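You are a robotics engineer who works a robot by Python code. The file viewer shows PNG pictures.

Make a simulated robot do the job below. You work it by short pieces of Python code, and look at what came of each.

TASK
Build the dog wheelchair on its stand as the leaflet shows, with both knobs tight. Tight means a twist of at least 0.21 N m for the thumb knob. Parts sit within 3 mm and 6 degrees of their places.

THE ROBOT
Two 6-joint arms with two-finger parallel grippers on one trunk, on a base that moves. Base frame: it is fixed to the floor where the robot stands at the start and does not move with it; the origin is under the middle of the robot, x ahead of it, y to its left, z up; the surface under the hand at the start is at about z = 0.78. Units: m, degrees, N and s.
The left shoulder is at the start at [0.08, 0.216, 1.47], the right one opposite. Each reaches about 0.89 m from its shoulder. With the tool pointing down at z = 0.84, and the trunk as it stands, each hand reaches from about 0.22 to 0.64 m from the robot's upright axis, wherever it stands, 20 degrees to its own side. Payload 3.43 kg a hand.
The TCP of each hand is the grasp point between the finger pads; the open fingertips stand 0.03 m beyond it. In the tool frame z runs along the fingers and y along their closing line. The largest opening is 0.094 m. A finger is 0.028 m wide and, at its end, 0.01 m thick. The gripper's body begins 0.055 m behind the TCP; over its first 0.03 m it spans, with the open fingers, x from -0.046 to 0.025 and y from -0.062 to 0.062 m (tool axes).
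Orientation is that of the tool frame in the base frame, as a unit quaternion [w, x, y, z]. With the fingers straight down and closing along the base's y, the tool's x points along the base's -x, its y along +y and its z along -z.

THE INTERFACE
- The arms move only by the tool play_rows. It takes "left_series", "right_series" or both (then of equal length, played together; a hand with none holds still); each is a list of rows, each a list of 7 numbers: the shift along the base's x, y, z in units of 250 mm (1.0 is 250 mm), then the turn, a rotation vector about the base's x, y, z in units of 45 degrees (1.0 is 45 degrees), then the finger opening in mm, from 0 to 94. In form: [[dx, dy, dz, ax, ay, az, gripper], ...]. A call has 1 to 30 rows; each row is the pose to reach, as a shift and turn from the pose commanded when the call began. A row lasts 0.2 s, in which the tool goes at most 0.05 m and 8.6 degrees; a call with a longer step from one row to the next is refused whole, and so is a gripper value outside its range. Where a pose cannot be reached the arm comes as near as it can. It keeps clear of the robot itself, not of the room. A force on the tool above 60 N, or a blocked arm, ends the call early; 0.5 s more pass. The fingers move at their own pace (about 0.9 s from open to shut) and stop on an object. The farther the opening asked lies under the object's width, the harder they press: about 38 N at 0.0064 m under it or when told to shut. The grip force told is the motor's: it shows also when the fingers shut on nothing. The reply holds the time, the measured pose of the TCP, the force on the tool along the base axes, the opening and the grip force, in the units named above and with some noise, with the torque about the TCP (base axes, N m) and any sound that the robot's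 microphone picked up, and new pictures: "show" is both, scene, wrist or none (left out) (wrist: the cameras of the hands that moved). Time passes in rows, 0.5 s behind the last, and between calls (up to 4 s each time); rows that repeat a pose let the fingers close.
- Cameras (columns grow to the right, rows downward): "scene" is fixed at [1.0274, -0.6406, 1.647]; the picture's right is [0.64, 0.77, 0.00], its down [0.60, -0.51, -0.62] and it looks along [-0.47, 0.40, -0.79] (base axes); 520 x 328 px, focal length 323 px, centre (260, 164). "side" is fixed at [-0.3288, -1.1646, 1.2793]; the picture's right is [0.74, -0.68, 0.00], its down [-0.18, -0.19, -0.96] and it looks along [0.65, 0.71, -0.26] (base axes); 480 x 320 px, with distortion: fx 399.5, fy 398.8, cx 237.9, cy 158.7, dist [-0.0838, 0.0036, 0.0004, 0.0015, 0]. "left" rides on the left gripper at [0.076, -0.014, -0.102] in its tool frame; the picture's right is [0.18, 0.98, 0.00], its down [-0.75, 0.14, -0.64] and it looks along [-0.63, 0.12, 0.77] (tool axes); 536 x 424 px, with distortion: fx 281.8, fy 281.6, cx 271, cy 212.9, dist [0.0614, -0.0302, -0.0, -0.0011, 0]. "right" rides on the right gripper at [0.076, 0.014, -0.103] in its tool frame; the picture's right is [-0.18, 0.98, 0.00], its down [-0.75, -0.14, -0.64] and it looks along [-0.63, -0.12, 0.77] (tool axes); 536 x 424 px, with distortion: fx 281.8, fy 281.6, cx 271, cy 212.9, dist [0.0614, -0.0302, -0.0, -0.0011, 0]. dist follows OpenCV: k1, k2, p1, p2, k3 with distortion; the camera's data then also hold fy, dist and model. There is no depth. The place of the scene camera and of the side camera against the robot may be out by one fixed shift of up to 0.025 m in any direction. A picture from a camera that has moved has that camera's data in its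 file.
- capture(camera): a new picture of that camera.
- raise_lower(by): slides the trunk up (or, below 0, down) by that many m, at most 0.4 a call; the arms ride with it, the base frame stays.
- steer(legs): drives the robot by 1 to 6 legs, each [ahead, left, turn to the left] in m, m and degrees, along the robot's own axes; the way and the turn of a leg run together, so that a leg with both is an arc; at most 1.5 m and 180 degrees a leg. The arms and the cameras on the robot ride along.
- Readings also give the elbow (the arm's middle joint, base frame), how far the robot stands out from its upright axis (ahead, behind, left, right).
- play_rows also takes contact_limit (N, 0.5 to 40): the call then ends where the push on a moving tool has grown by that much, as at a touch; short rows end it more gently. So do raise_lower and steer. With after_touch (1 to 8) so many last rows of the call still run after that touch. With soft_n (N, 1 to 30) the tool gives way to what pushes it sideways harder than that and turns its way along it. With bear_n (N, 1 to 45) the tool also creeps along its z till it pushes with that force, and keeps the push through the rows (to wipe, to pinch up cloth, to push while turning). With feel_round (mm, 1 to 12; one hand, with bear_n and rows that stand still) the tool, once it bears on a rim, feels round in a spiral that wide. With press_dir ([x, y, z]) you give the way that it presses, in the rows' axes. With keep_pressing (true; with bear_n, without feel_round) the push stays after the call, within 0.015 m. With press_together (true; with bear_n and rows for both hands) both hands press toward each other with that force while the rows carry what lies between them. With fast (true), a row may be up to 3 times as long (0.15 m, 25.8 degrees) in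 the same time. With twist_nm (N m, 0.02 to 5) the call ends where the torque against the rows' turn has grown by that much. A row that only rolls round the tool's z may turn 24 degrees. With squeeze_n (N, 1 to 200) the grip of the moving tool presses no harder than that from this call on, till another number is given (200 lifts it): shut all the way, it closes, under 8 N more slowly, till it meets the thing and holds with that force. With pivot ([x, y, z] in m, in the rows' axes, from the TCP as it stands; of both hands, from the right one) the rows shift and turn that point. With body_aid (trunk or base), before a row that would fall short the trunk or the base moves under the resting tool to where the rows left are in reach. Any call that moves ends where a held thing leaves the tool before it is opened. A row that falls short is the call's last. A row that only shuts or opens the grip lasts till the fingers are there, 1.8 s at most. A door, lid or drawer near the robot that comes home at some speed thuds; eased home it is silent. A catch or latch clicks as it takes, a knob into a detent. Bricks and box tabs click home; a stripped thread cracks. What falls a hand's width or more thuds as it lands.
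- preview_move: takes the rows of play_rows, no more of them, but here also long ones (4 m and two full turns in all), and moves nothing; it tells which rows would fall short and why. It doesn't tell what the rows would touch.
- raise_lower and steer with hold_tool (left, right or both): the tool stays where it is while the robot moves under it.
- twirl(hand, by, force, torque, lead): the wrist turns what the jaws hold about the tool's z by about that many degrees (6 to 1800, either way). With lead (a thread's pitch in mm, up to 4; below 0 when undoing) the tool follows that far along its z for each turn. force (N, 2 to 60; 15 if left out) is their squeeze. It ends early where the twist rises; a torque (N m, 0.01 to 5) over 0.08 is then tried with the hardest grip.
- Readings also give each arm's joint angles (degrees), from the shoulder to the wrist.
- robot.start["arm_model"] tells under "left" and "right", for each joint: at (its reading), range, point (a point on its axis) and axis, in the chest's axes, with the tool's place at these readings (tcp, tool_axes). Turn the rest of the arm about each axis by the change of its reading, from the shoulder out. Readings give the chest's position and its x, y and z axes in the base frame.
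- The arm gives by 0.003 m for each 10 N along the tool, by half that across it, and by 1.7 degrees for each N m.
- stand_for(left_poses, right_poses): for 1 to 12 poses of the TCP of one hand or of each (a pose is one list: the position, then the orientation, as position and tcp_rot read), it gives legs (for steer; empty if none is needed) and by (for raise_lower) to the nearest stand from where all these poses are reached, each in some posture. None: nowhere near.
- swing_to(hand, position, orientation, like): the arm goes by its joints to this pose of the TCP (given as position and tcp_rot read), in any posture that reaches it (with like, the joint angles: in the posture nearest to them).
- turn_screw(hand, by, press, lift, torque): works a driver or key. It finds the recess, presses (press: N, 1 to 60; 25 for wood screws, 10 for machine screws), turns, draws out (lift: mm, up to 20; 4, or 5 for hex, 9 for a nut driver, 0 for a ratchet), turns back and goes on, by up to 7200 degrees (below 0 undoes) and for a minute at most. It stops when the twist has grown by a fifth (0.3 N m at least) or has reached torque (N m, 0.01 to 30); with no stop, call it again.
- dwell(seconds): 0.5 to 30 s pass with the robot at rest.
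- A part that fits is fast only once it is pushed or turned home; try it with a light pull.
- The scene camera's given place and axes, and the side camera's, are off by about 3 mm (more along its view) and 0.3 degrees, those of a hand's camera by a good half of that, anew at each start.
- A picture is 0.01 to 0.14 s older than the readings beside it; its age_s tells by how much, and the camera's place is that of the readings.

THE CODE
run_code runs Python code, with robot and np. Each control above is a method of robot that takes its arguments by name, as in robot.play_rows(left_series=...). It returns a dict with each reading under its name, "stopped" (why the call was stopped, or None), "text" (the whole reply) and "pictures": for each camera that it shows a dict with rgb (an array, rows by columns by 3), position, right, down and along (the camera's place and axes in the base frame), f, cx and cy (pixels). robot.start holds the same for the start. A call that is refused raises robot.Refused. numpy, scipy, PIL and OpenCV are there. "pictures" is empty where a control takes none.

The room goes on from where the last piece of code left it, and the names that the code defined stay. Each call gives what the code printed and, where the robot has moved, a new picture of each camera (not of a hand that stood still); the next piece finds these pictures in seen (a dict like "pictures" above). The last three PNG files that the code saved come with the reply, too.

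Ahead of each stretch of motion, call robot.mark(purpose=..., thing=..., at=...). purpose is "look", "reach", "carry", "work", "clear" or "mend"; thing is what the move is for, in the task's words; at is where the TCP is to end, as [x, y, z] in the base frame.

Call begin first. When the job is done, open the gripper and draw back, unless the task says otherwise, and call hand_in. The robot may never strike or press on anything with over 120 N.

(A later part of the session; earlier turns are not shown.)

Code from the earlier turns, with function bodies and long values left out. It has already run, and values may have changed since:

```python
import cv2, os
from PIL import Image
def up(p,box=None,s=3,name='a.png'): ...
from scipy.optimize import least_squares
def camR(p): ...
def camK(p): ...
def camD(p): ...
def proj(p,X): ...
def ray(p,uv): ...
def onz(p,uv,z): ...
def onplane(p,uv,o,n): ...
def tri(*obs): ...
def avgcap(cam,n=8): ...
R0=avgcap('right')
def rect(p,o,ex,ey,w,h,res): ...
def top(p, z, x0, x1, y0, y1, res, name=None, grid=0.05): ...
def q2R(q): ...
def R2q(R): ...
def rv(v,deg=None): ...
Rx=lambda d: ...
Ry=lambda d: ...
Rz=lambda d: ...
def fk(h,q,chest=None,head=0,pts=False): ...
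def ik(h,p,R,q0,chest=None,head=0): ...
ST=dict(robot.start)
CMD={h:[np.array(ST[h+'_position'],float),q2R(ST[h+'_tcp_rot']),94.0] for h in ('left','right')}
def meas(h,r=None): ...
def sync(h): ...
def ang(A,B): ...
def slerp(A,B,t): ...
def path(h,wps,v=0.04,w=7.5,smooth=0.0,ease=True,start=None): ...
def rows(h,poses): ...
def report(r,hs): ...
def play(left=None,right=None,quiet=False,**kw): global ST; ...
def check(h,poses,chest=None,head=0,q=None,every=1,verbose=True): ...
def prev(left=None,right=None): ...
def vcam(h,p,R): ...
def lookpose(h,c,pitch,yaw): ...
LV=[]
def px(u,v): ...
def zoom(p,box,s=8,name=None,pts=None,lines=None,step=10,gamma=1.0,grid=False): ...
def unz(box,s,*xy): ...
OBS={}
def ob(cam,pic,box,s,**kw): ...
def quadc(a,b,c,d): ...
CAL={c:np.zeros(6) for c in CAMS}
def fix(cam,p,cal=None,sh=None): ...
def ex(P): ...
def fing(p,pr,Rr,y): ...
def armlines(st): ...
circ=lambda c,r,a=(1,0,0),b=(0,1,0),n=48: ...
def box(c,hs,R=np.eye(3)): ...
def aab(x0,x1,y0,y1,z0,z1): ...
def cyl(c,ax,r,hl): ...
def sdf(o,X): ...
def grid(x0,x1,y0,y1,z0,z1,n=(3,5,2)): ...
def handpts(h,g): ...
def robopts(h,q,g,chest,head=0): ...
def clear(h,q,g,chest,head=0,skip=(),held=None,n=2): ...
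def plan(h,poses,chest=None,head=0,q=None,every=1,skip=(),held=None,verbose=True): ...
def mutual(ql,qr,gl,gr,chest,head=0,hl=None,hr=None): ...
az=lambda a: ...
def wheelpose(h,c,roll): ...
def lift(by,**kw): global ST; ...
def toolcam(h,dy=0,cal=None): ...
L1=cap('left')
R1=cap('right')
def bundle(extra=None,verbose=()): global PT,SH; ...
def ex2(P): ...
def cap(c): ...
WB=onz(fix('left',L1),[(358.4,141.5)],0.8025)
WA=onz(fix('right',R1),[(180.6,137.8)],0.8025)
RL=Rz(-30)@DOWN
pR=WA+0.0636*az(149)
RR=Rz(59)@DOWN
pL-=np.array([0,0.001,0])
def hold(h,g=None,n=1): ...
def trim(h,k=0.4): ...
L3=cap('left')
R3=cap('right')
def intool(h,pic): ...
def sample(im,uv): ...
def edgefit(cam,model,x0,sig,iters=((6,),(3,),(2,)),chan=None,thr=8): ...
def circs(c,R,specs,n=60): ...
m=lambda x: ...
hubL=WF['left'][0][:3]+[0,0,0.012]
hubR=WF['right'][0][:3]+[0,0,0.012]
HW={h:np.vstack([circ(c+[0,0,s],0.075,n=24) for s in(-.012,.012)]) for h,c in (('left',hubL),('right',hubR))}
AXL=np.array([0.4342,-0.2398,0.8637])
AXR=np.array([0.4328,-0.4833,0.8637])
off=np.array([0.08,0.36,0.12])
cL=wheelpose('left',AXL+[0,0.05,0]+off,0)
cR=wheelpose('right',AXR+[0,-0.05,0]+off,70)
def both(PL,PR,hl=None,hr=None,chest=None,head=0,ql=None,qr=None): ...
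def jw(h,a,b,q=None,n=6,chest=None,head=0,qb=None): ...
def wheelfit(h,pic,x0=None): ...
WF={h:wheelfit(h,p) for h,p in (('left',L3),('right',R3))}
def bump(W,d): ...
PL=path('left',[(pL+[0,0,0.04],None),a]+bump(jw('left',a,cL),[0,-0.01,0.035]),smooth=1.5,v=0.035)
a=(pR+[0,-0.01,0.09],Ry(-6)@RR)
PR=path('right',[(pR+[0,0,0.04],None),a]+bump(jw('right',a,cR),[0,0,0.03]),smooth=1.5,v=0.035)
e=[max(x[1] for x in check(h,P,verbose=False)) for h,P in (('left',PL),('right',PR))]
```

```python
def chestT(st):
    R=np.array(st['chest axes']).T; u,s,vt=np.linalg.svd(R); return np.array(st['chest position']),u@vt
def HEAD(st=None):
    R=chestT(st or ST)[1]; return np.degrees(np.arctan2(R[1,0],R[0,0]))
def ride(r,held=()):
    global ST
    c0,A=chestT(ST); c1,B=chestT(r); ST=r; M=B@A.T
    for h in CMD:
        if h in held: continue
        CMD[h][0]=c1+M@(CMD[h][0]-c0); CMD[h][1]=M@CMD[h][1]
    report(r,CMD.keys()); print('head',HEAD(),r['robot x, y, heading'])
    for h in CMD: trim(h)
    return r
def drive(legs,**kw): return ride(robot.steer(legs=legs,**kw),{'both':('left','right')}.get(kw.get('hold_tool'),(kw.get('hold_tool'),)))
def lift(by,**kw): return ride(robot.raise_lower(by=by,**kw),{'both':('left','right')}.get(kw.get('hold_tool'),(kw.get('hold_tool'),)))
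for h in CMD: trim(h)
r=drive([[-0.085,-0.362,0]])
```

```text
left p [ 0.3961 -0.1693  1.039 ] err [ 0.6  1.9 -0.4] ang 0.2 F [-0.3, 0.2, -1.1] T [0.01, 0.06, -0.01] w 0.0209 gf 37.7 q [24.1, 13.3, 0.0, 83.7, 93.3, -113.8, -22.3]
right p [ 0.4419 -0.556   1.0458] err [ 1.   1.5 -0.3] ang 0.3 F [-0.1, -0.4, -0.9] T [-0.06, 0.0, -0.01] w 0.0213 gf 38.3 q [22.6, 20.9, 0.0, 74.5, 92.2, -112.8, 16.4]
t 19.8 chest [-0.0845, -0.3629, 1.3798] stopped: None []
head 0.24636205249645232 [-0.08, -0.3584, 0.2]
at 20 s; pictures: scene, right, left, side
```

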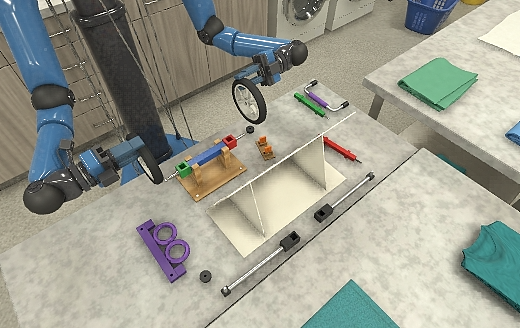

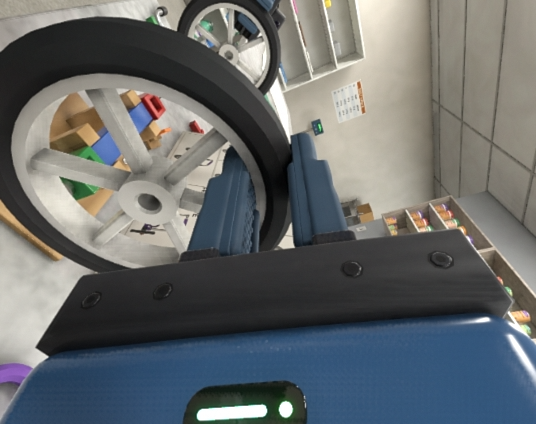

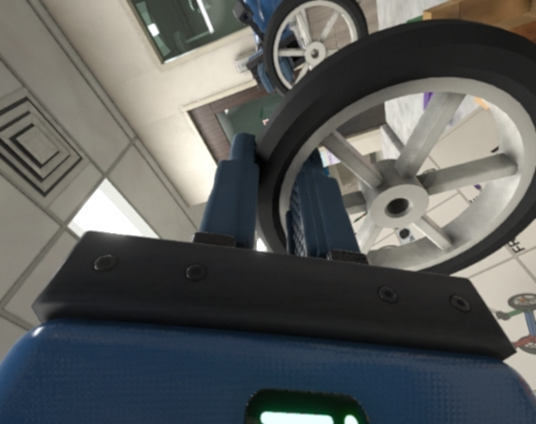

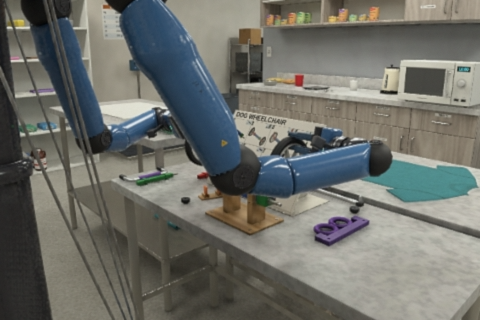

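```python
def boxlines(c,hs,R=np.eye(3)):
    c=np.array(c,float); P=lambda a,b,d:c+R@(np.array([a,b,d])*hs)
    return [np.array([P(-1,-1,d),P(1,-1,d),P(1,1,d),P(-1,1,d),P(-1,-1,d)]) for d in(-1,1)]+[np.array([P(a,b,-1),P(a,b,1)]) for a in(-1,1) for b in(-1,1)]
AC=np.array([0.4338,-0.3613,0.8637]); AR=Rz(-0.33)
def axlelines(AC,AR):
    L=[]
    for s in(1,-1):
        L+=boxlines(AC+AR@[0,s*0.085,0],np.array([0.0144,0.0174,0.0175]),AR)+boxlines(AC+AR@[0,s*0.085,0.0175],np.array([0.009,0.009,0]),AR)[:1]
        L+=[circ(AC+AR@[0,s*y,0],0.005,(1,0,0),(0,0,1),16) for y in(0.110,0.135,0.141)]+[np.array([AC+AR@[0,s*0.10,0],AC+AR@[0,s*0.149,0]])]
    return L
R4=seen['right'];L4=seen['left']
zoom(fix('right',R4),(20,70,220,230),7,'a.png',lines=axlelines(AC,AR))
eL=wheelpose('left',AXL+[0,0.044,0],0); eR=wheelpose('right',AXR+[0,-0.046,0],70)
PL=path('left',[eL],v=0.02);PR=path('right',[eR],v=0.02)
plan('left',PL,held=HW['left'],skip=('table',));plan('right',PR,held=HW['right'],skip=('table',));
```

```text
l 0 [ 0.396 -0.171  1.029] [  24   13   82   92 -114  -24]  [(31, 'stubL', 'held'), (58, 'axle', 'held')]
l 1 [ 0.397 -0.172  1.012] [  24   14   79   91 -114  -28]  [(15, 'stubL', 'held'), (54, 'axle', 'held')]
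l 2 [ 0.398 -0.172  0.994] [  24   14   75   89 -114  -31]  [(8, 'stubL', 'held'), (47, 'clip1', 'held')]
l 3 [ 0.399 -0.173  0.977] [  24   15   71   88 -114  -35]  [(14, 'stubL', 'held'), (31, 'clip1', 'held')]
l 4 [ 0.399 -0.174  0.96 ] [  24   15   67   86 -114  -39]  [(18, 'clip1', 'held'), (26, 'clip2', 'held')]
l 5 [ 0.4   -0.174  0.943] [  24   17   62   85 -113  -43]  [(13, 'clip2', 'held'), (16, 'clip1', 'held')]
l 6 [ 0.401 -0.175  0.925] [  24   18   56   83 -113  -47]  [(4, 'clip2', 'held'), (16, 'clip1', 'held')]
l 7 [ 0.401 -0.175  0.918] [  24   19   54   83 -112  -49]  [(4, 'clip2', 'held'), (17, 'clip1', 'held')]
r 0 [ 0.442 -0.556  1.034] [  22   21   72   91 -113   14]  [(29, 'stubR', 'held'), (58, 'axle', 'held')]
r 1 [ 0.442 -0.556  1.014] [  22   21   68   90 -112   10]  [(12, 'stubR', 'held'), (55, 'axle', 'held')]
r 2 [ 0.443 -0.555  0.994] [  22   22   63   88 -112    6]  [(9, 'stubR', 'held'), (55, 'axle', 'held')]
r 3 [ 0.443 -0.554  0.974] [  22   23   58   86 -112    1]  [(24, 'stubR', 'held'), (51, 'saddle', 'held')]
r 4 [ 0.444 -0.554  0.954] [  22   24   52   85 -111   -4]  [(33, 'saddle', 'held'), (43, 'stubR', 'held')]
r 5 [ 0.444 -0.553  0.935] [  22   27   44   83 -111   -9]  [(20, 'saddle', 'held'), (58, 'standbase', 'held')]
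r 6 [ 0.444 -0.553  0.927] [  22   28   41   82 -110  -12]  [(16, 'saddle', 'held'), (50, 'stubR', 'finger')]
at 20 s; pictures: a.png
```

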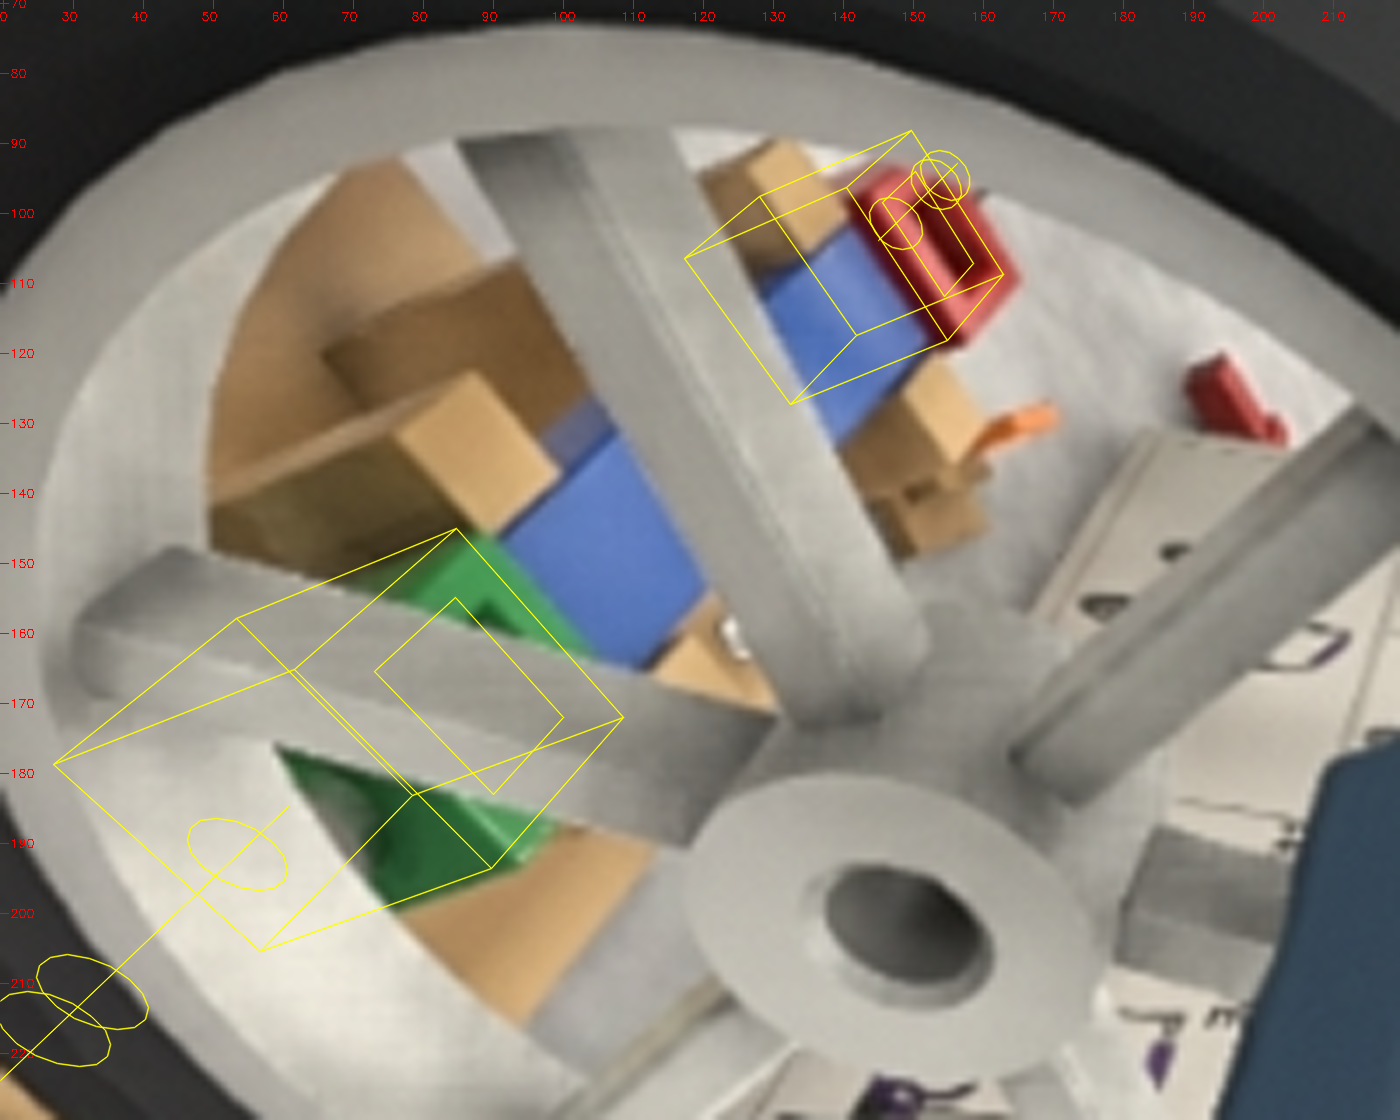

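```python
ob('right',R4,(20,70),7,rOF=(1021,277),rIN=(845,203),gIN=(472,530),gOF=(522,865),BL=(1140,428))
AXL=np.array([0.4342,-0.2398,0.865]); AXR=np.array([0.4328,-0.4833,0.865])
hubL=np.array([-0.0011,0.064,0.021]); hubR=np.array([-0.0005,-0.0637,0.0215])
eL=wheelpose('left',AXL+[0,0.045,0],0); eR=wheelpose('right',AXR+[0,-0.046,0],70)
r=play(left=path('left',[(eL[0]+[0,0.005,0.05],None),eL],v=0.02,smooth=1),right=path('right',[(eR[0]+[0,-0.002,0.05],None),eR],v=0.02,smooth=1))
for h in CMD: trim(h)
R5=cap('right');L5=cap('left')
AC=np.array([0.4338,-0.3613,0.865])
zoom(fix('right',R5),(70,50,270,230),7,'a.png',lines=axlelines(AC,AR));zoom(fix('left',L5),(280,50,480,230),7,'b.png',lines=axlelines(AC,AR))
```

```text
left p [ 0.4016 -0.1705  0.9195] err [ 0.4  3.3 -0.4] ang 0.4 F [0.0, -0.4, -1.7] T [0.04, 0.06, -0.02] w 0.0209 gf 38.0 q [23.4, 18.3, 0.0, 54.8, 82.9, -112.3, -48.3]
right p [ 0.4457 -0.5464  0.927 ] err [ 1.2  4.4 -0.6] ang 0.4 F [0.3, -0.3, -0.9] T [-0.04, 0.01, 0.0] w 0.0212 gf 37.8 q [21.8, 26.8, 0.0, 43.3, 82.0, -110.2, -10.6]
t 21.7 chest [-0.0839, -0.3598, 1.3789] stopped: None ["left joints allow a turn about the tool's z of: [120.0, -220.0]", "right joints allow a turn about the tool's z of: [180.0, -160.0]"]
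at 22 s; pictures: scene, right, left, side, a.png, b.png
```

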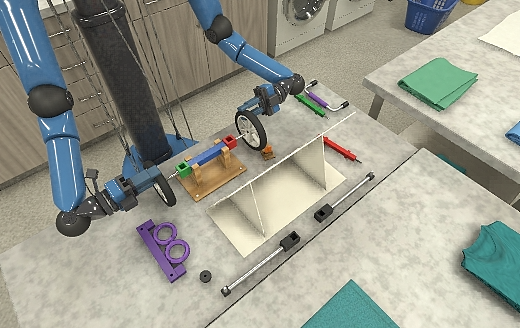

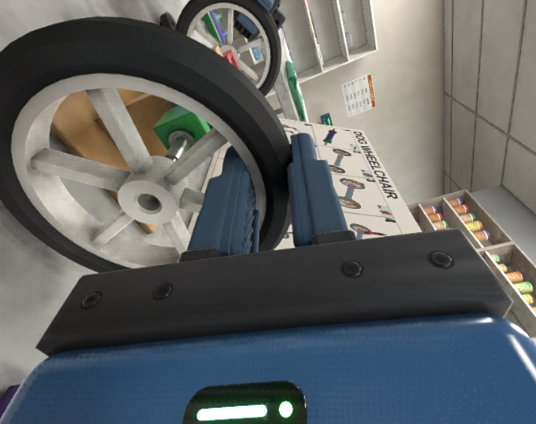

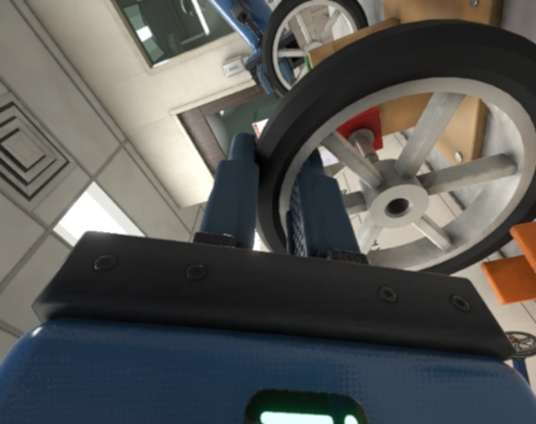

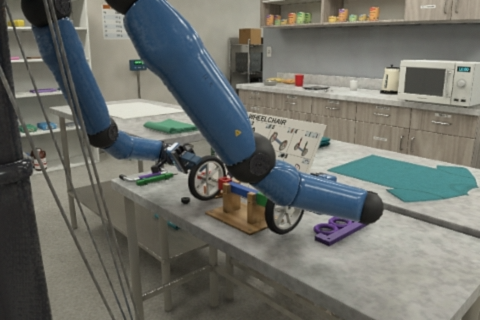

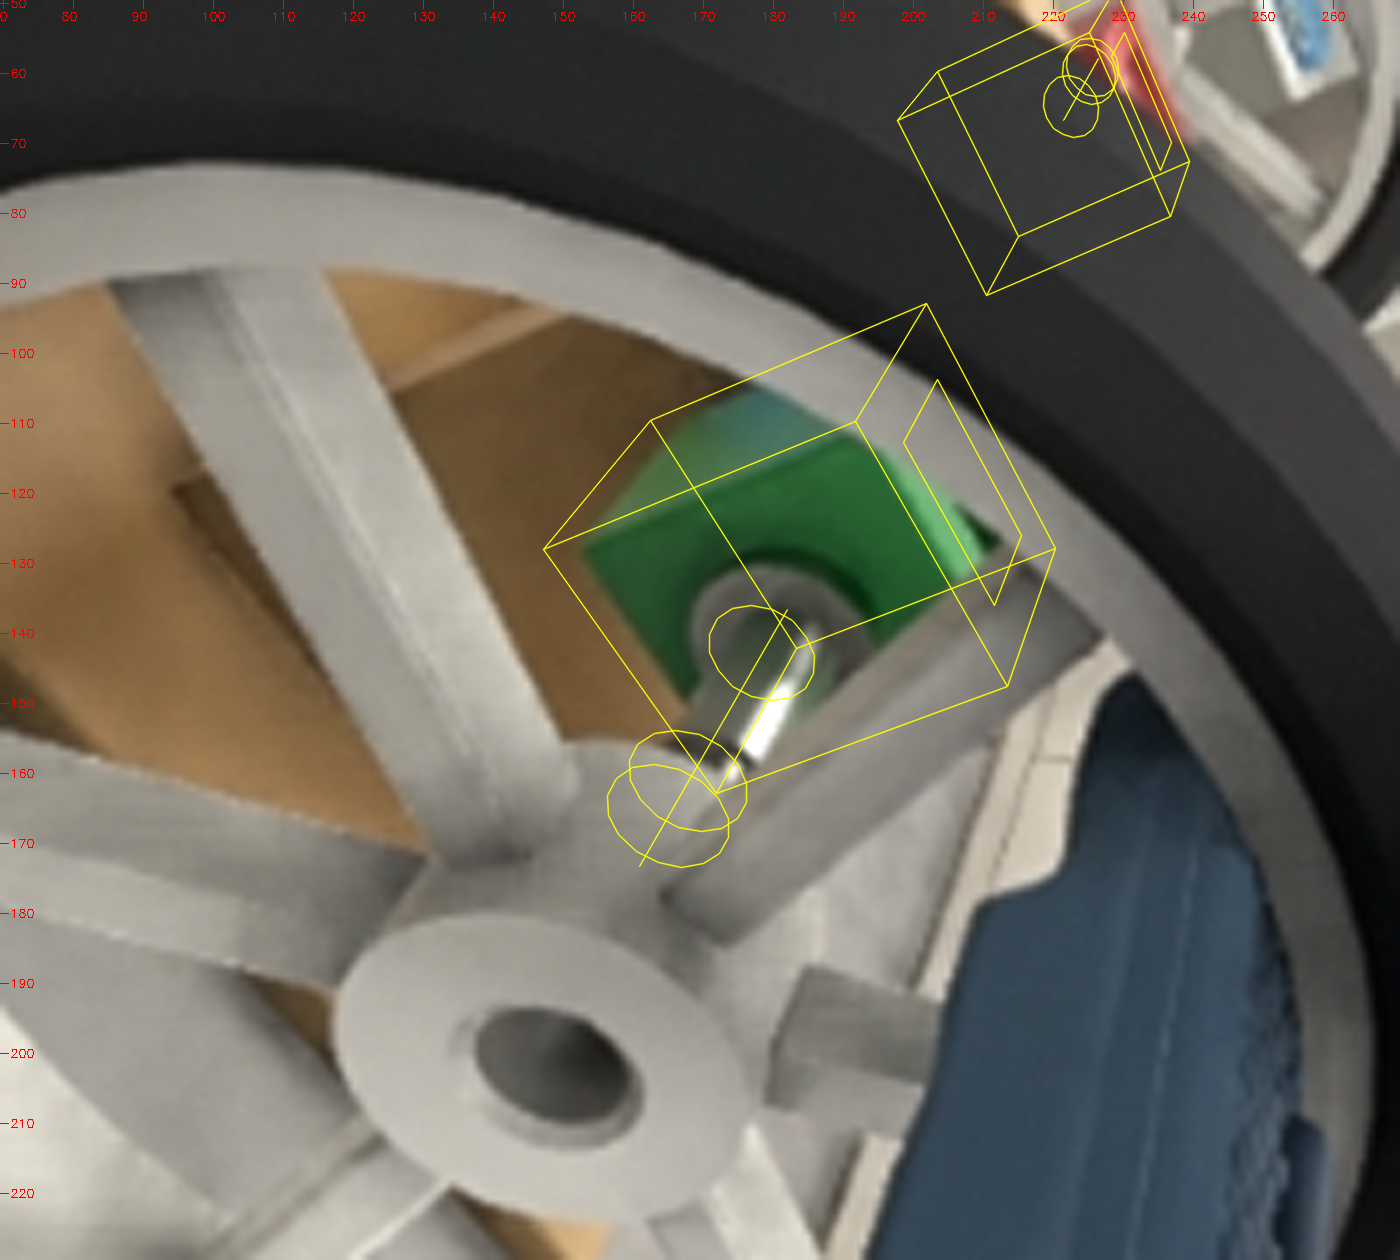

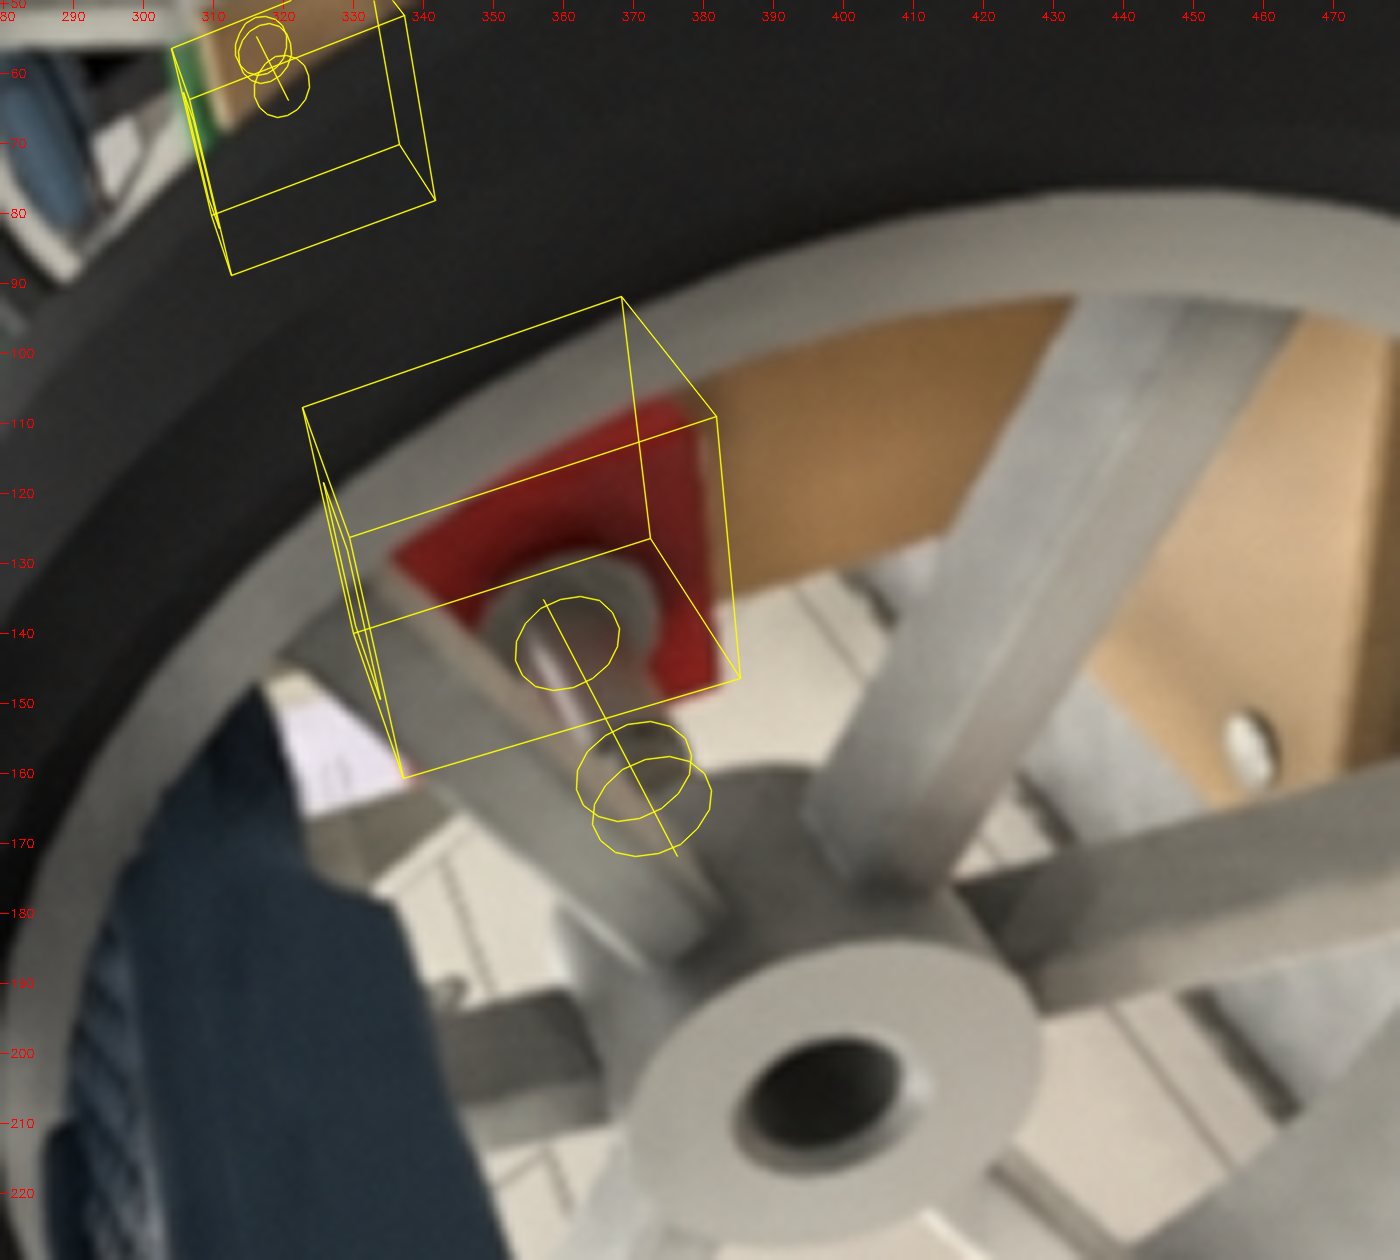

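```python
for h in CMD: trim(h,0.6)
def addpt(k,cam,pic,uv): OBS.setdefault(k,[]).append((cam,pic,tuple(uv)))
RY=np.array([[1,0,0],[0,0,1],[0,-1,0.]]).T  # circle in the x-z plane
RY=Rx(-90)
a=zoom(R5,(145,100,215,175),11,step=5,gamma=0.6);b=zoom(L5,(325,100,395,175),11,step=5,gamma=0.6)
Image.fromarray(np.hstack([a,b])).save('a.png')
for h,p in (('left',L5),('right',R5)):
    x,_=wheelfit(h,p,WF[h][0]); P,R=meas(h); print(h,x,_,P+R@(x[:3]+[0,0,0.012]),CMD[h][0]+CMD[h][1]@(x[:3]+[0,0,0.012]))
```

```text
left [-0.0012  0.064   0.008  -0.0004  0.0056] (69, 120, 0.09) [ 0.4348 -0.1904  0.8648] [ 0.4347 -0.1912  0.8648]
right [-0.0003 -0.0637  0.0101 -0.0017 -0.0015] (89, 120, 0.08) [ 0.4342 -0.5246  0.8642] [ 0.4338 -0.5256  0.8644]
at 22 s; pictures: a.png
```

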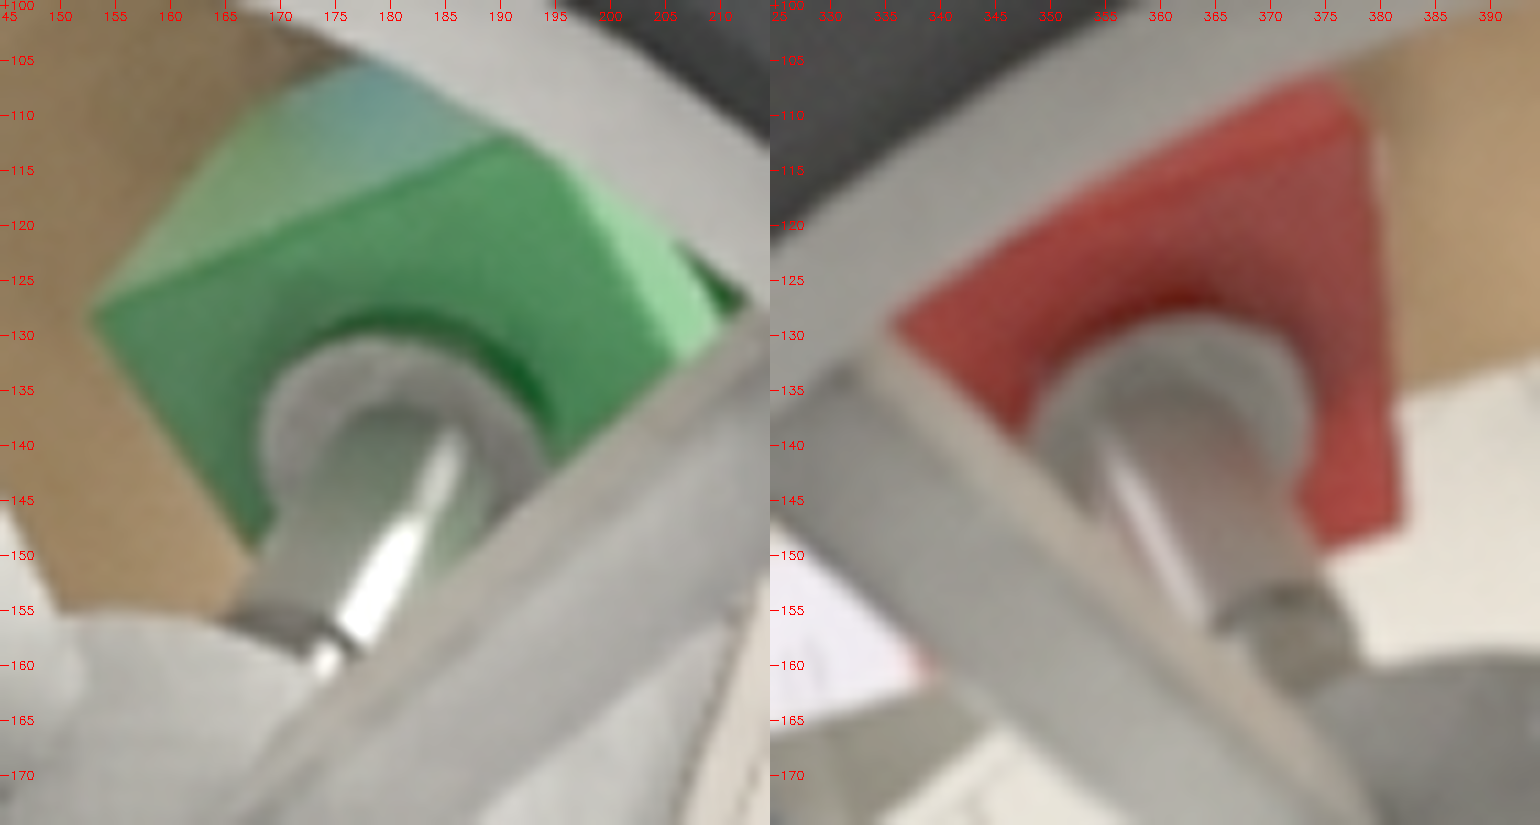

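```python
Y=np.array([0,1.,0])
for h,p,uv,s in (('left',L5,(361.2,139.8),1),('right',R5,(181,141.7),-1)):
    c=fix(h,p); x=WF[h][0]
    # hub through the same camera pose
    T=toolcam(h,0,CAL[h]); M=camR(c)@camR(T).T; hub=c['position']+M@(x[:3]+[0,0,0.012]-T['position'])
    print(h,'collar',[onplane(c,[uv],[0,-0.3613+s*d,0],Y) for d in (0.1095,0.108)],'hub',hub)
print(onplane(fix('right',R5),[(192.7,111),(152.5,128.2)],[0,-0.3613-0.1024,0],Y))
print(onplane(fix('left',L5),[(379,110.5),(382.2,147.5)],[0,-0.3613+0.1024,0],Y))
```

```text
left collar [array([ 0.4336, -0.2518,  0.8643]), array([ 0.4344, -0.2533,  0.8641])] hub [ 0.4351 -0.191   0.8637]
right collar [array([ 0.4332, -0.4708,  0.8669]), array([ 0.4337, -0.4693,  0.8662])] hub [ 0.4344 -0.5257  0.8659]
[[ 0.4197 -0.4637  0.8827]
 [ 0.4202 -0.4637  0.8508]]
[[ 0.4204 -0.2589  0.8493]
 [ 0.4489 -0.2589  0.8497]]
at 22 s; pictures: none, as the robot has not moved
```

```python
tl=CMD['left'][0]+[-0.001,-0.0488,0.0005]; tr=CMD['right'][0]+[-0.001,0.0424,0.0006]
robot.mark(purpose='carry',thing='wheels',at=tl.tolist())
def line(h,p,n,R=None,g=None,first=None):
    p0,R0_,g0=CMD[h]; R=R0_ if R is None else R; g=g0 if g is None else g
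    f=np.zeros(3) if first is None else np.array(first)
    return [(p0+f+(np.array(p)-p0-f)*t,slerp(R0_,R,t),g) for t in np.linspace(0,1,n+1)[1:]]
r=play(left=line('left',tl+[0,-0.0015,0],14,first=[-0.001,0,0.0005]),right=line('right',tr+[0,0.0015,0],14,first=[-0.001,0,0.0006]),contact_limit=6)
print(tl,tr)
print({h:wheelfit(h,cap(h),WF[h][0]) for h in WF})
```

```text
left p [ 0.4012 -0.2191  0.9189] err [ 0.7  2.5 -1.2] ang 0.3 F [2.2, 1.7, 1.6] T [0.1, -0.17, 0.09] w 0.0209 gf 38.2 q [17.3, 14.9, 0.0, 59.7, 85.5, -106.7, -46.4]
right p [ 0.4463 -0.5035  0.9286] err [1.9 0.1 0.8] ang 0.4 F [2.5, -1.3, -1.7] T [-0.14, -0.19, -0.09] w 0.0212 gf 37.5 q [17.0, 22.9, 0.0, 49.9, 84.4, -105.8, -7.4]
t 24.9 chest [-0.0835, -0.3593, 1.3789] stopped: None ["left joints allow a turn about the tool's z of: [120.0, -210.0]", "right joints allow a turn about the tool's z of: [180.0, -160.0]"]
[ 0.4005 -0.2201  0.9201] [ 0.4444 -0.5051  0.9278]
{'left': (array([-0.0012,  0.064 ,  0.008 , -0.0006,  0.0055]), (72, 120, 0.09)), 'right': (array([-0.0003, -0.0637,  0.0101, -0.0007, -0.0024]), (69, 120, 0.06))}
at 25 s; pictures: scene, right, left, side
```

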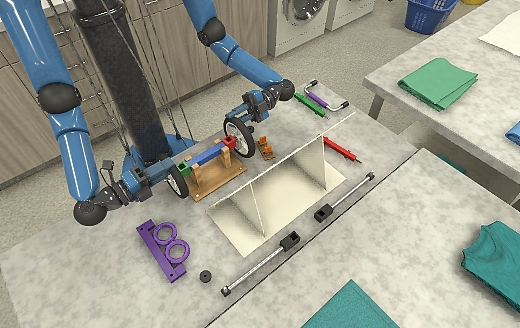

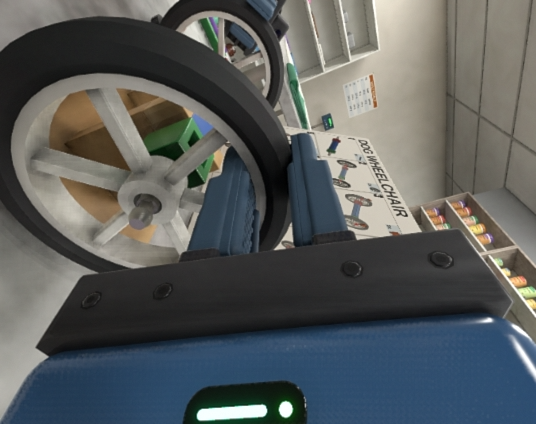

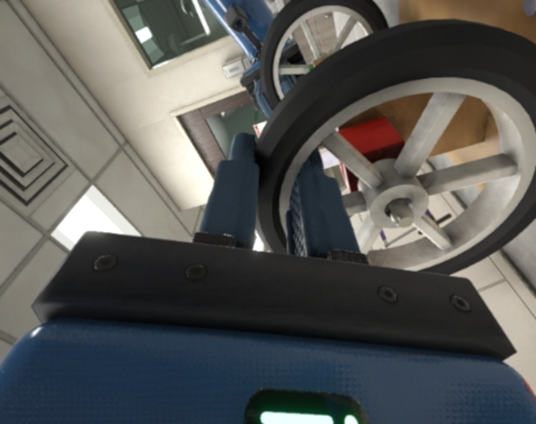

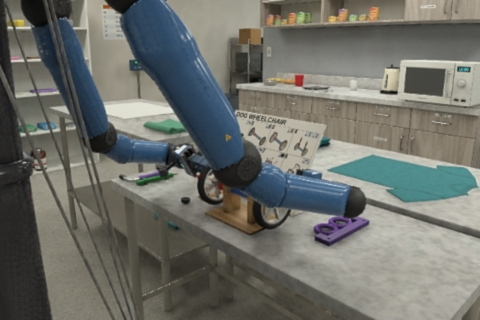

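```python
r=play(left=line('left',CMD['left'][0]+[0.0008,-0.005,0.0003],5),right=line('right',CMD['right'][0]+[0.0008,0.003,-0.0003],5),contact_limit=5)
R6=cap('right');L6=cap('left')
Image.fromarray(np.hstack([zoom(R6,(110,160,190,240),10,step=5,gamma=0.6),zoom(L6,(360,160,440,240),10,step=5,gamma=0.6)])).save('a.png')
print({h:wheelfit(h,cap(h),WF[h][0]) for h in WF})
```

```text
left p [ 0.4027 -0.2252  0.9197] err [ 1.4  1.4 -0.7] ang 0.3 F [2.5, 1.7, 0.8] T [0.06, -0.15, 0.03] w 0.0209 gf 37.9 q [16.8, 14.7, 0.0, 59.9, 85.7, -106.3, -46.3]
right p [ 0.445  -0.5029  0.928 ] err [-0.2 -2.3  0.5] ang 0.6 F [-0.4, -2.5, -1.0] T [-0.11, -0.07, 0.01] w 0.0212 gf 37.8 q [16.8, 22.9, 0.0, 50.1, 84.2, -105.6, -7.3]
t 26.5 chest [-0.0835, -0.3598, 1.379] stopped: stopped in row 5 (right hand): the force on the tool changed by as much as was asked; the commanded pose now lies on the row's line, as far along as the tool got ["left joints allow a turn about the tool's z of: [120.0, -210.0]", "right joints allow a turn about the tool's z of: [180.0, -160.0]", "stopped in row 5 (right hand): the force on the tool changed by as much as was asked; the commanded pose now lies on the row's line, as far along as the tool got"]
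{'left': (array([-0.0012,  0.064 ,  0.008 , -0.0007,  0.0058]), (72, 120, 0.11)), 'right': (array([-0.0002, -0.0637,  0.01  , -0.0002, -0.0023]), (76, 120, 0.08))}
at 26 s; pictures: scene, left, side, a.png
```

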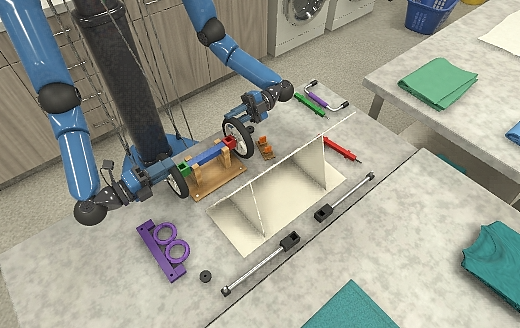

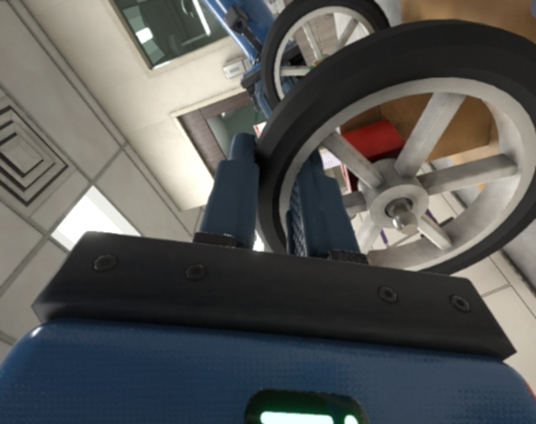

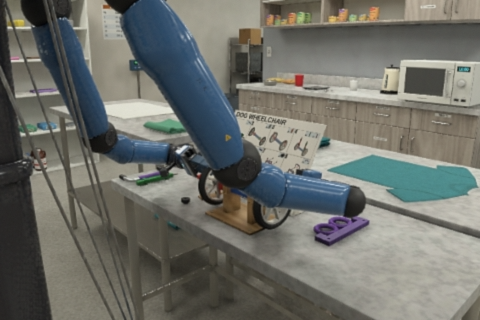

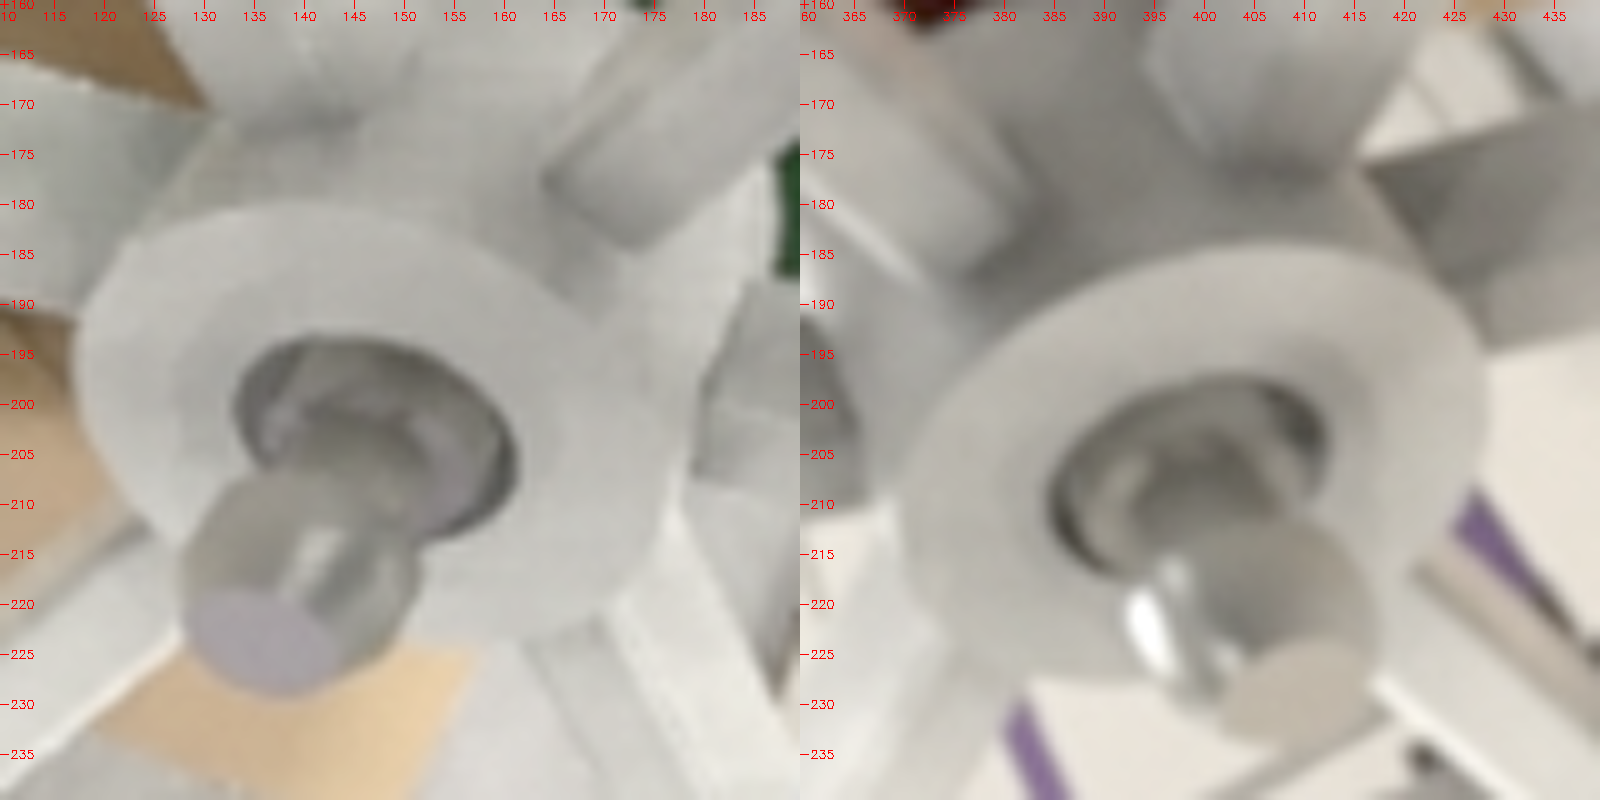

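```python
zoom(fix('right',R6),(100,0,300,240),5,'a.png',lines=axlelines(AC,AR),gamma=0.7);zoom(fix('left',L6),(250,0,450,240),5,'b.png',lines=axlelines(AC,AR),gamma=0.7)
L=axlelines(AC,AR)+[circ([0.434,y,0.865],r_,(1,0,0),(0,0,1)) for y in(-0.2332,-0.2572,-0.4928,-0.4688) for r_ in (0.073,)]
zoom(fix('scene',seen['scene']),(155,105,270,210),11,'c.png',lines=L)
```

```text
at 26 s; pictures: a.png, b.png, c.png
```

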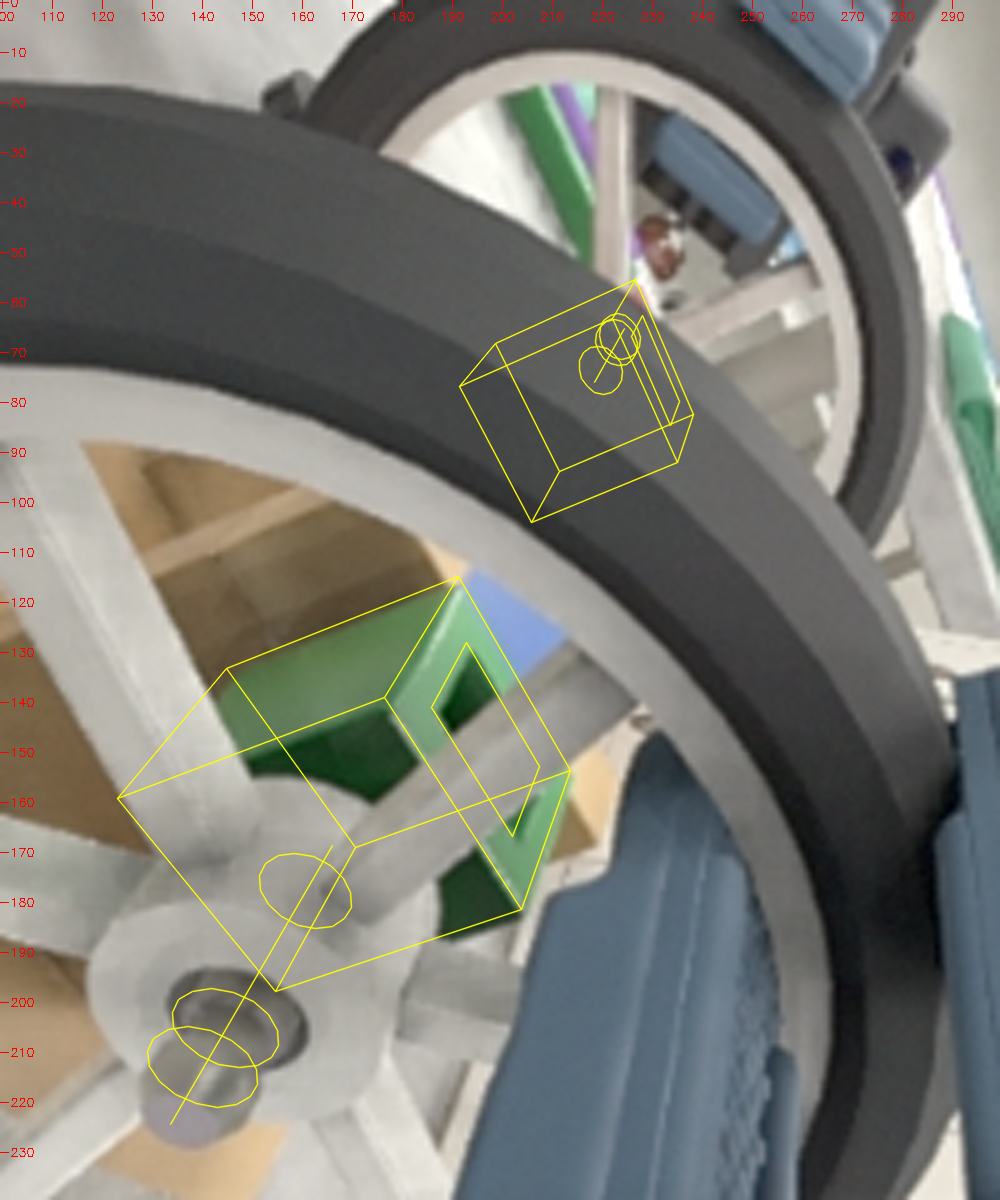

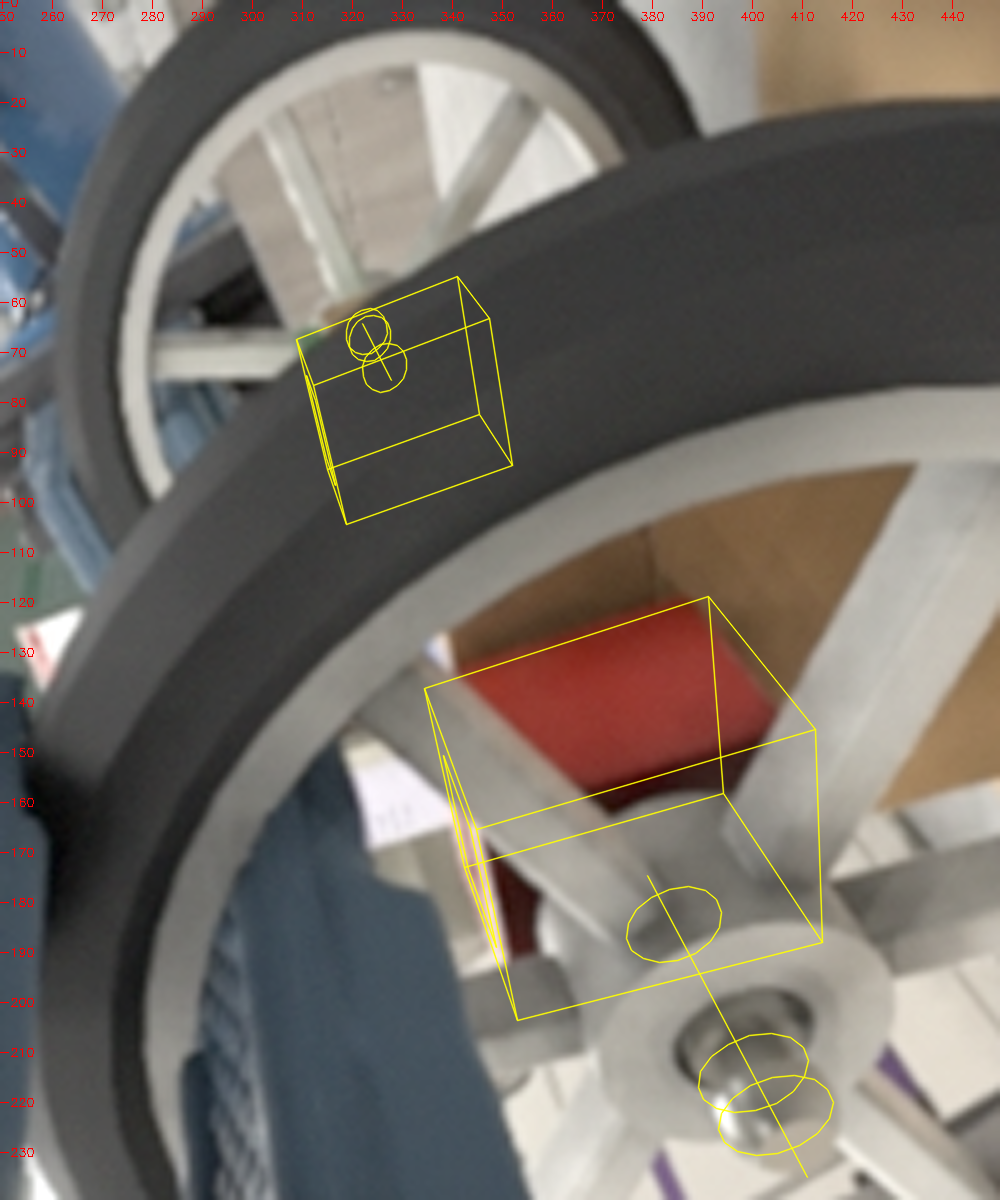

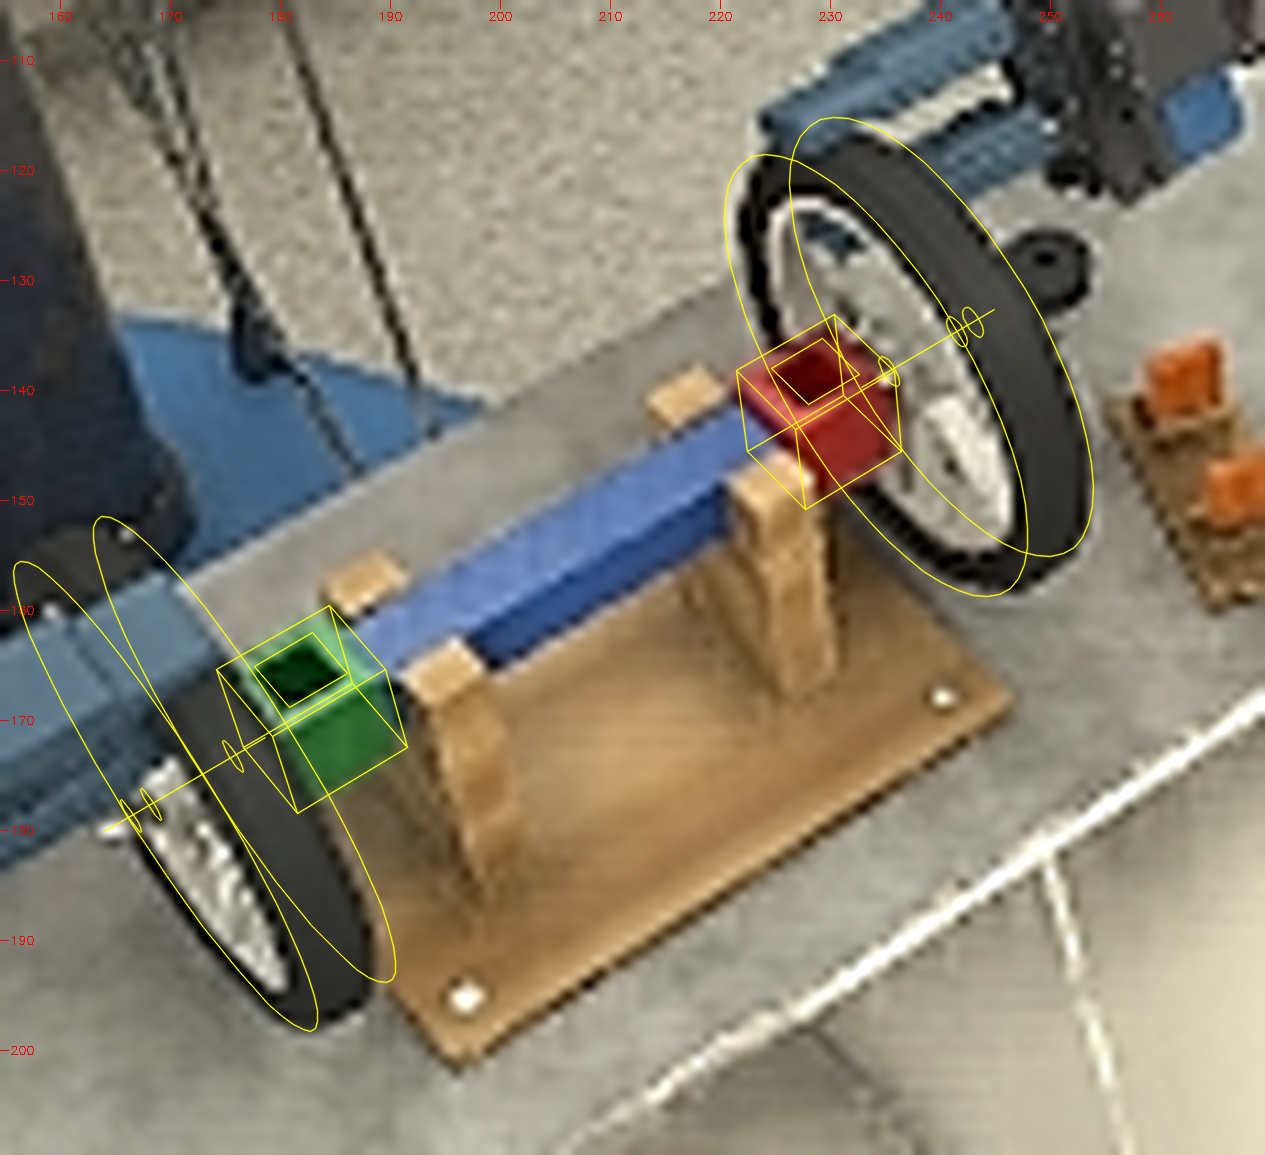

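```python
c=fix('left',L5); d=az(72.3)
ims=[]
for k in ('c1','c2'):
    o=PT[k]-0.003*az(-17.7)
    ims.append(rect(c,o+0.025*d+[0,0,0.01],-d,[0,0,-1],0.05,0.06,0.0001)); ims.append(rect(fix('right',R0),o+0.025*d+[0,0,0.01],-d,[0,0,-1],0.05,0.06,0.0001))
Image.fromarray(np.hstack(ims)).save('a.png')
zoom(L5,(440,190,536,330),8,'b.png',gamma=0.7)
Image.fromarray(np.hstack([zoom(LV[2]['rgb'][::-1,::-1].copy() and None or {'rgb':LV[2]['rgb'][::-1,::-1].copy()},(340,330,385,365),20) if False else zoom({'rgb':LV[2]['rgb'][::-1,::-1].copy()},(345,330,385,360),20),zoom({'rgb':LV[2]['rgb'][::-1,::-1].copy()},(345,386,385,416),20)])).save('c.png')
```

```text
at 26 s; pictures: a.png, b.png, c.png
```

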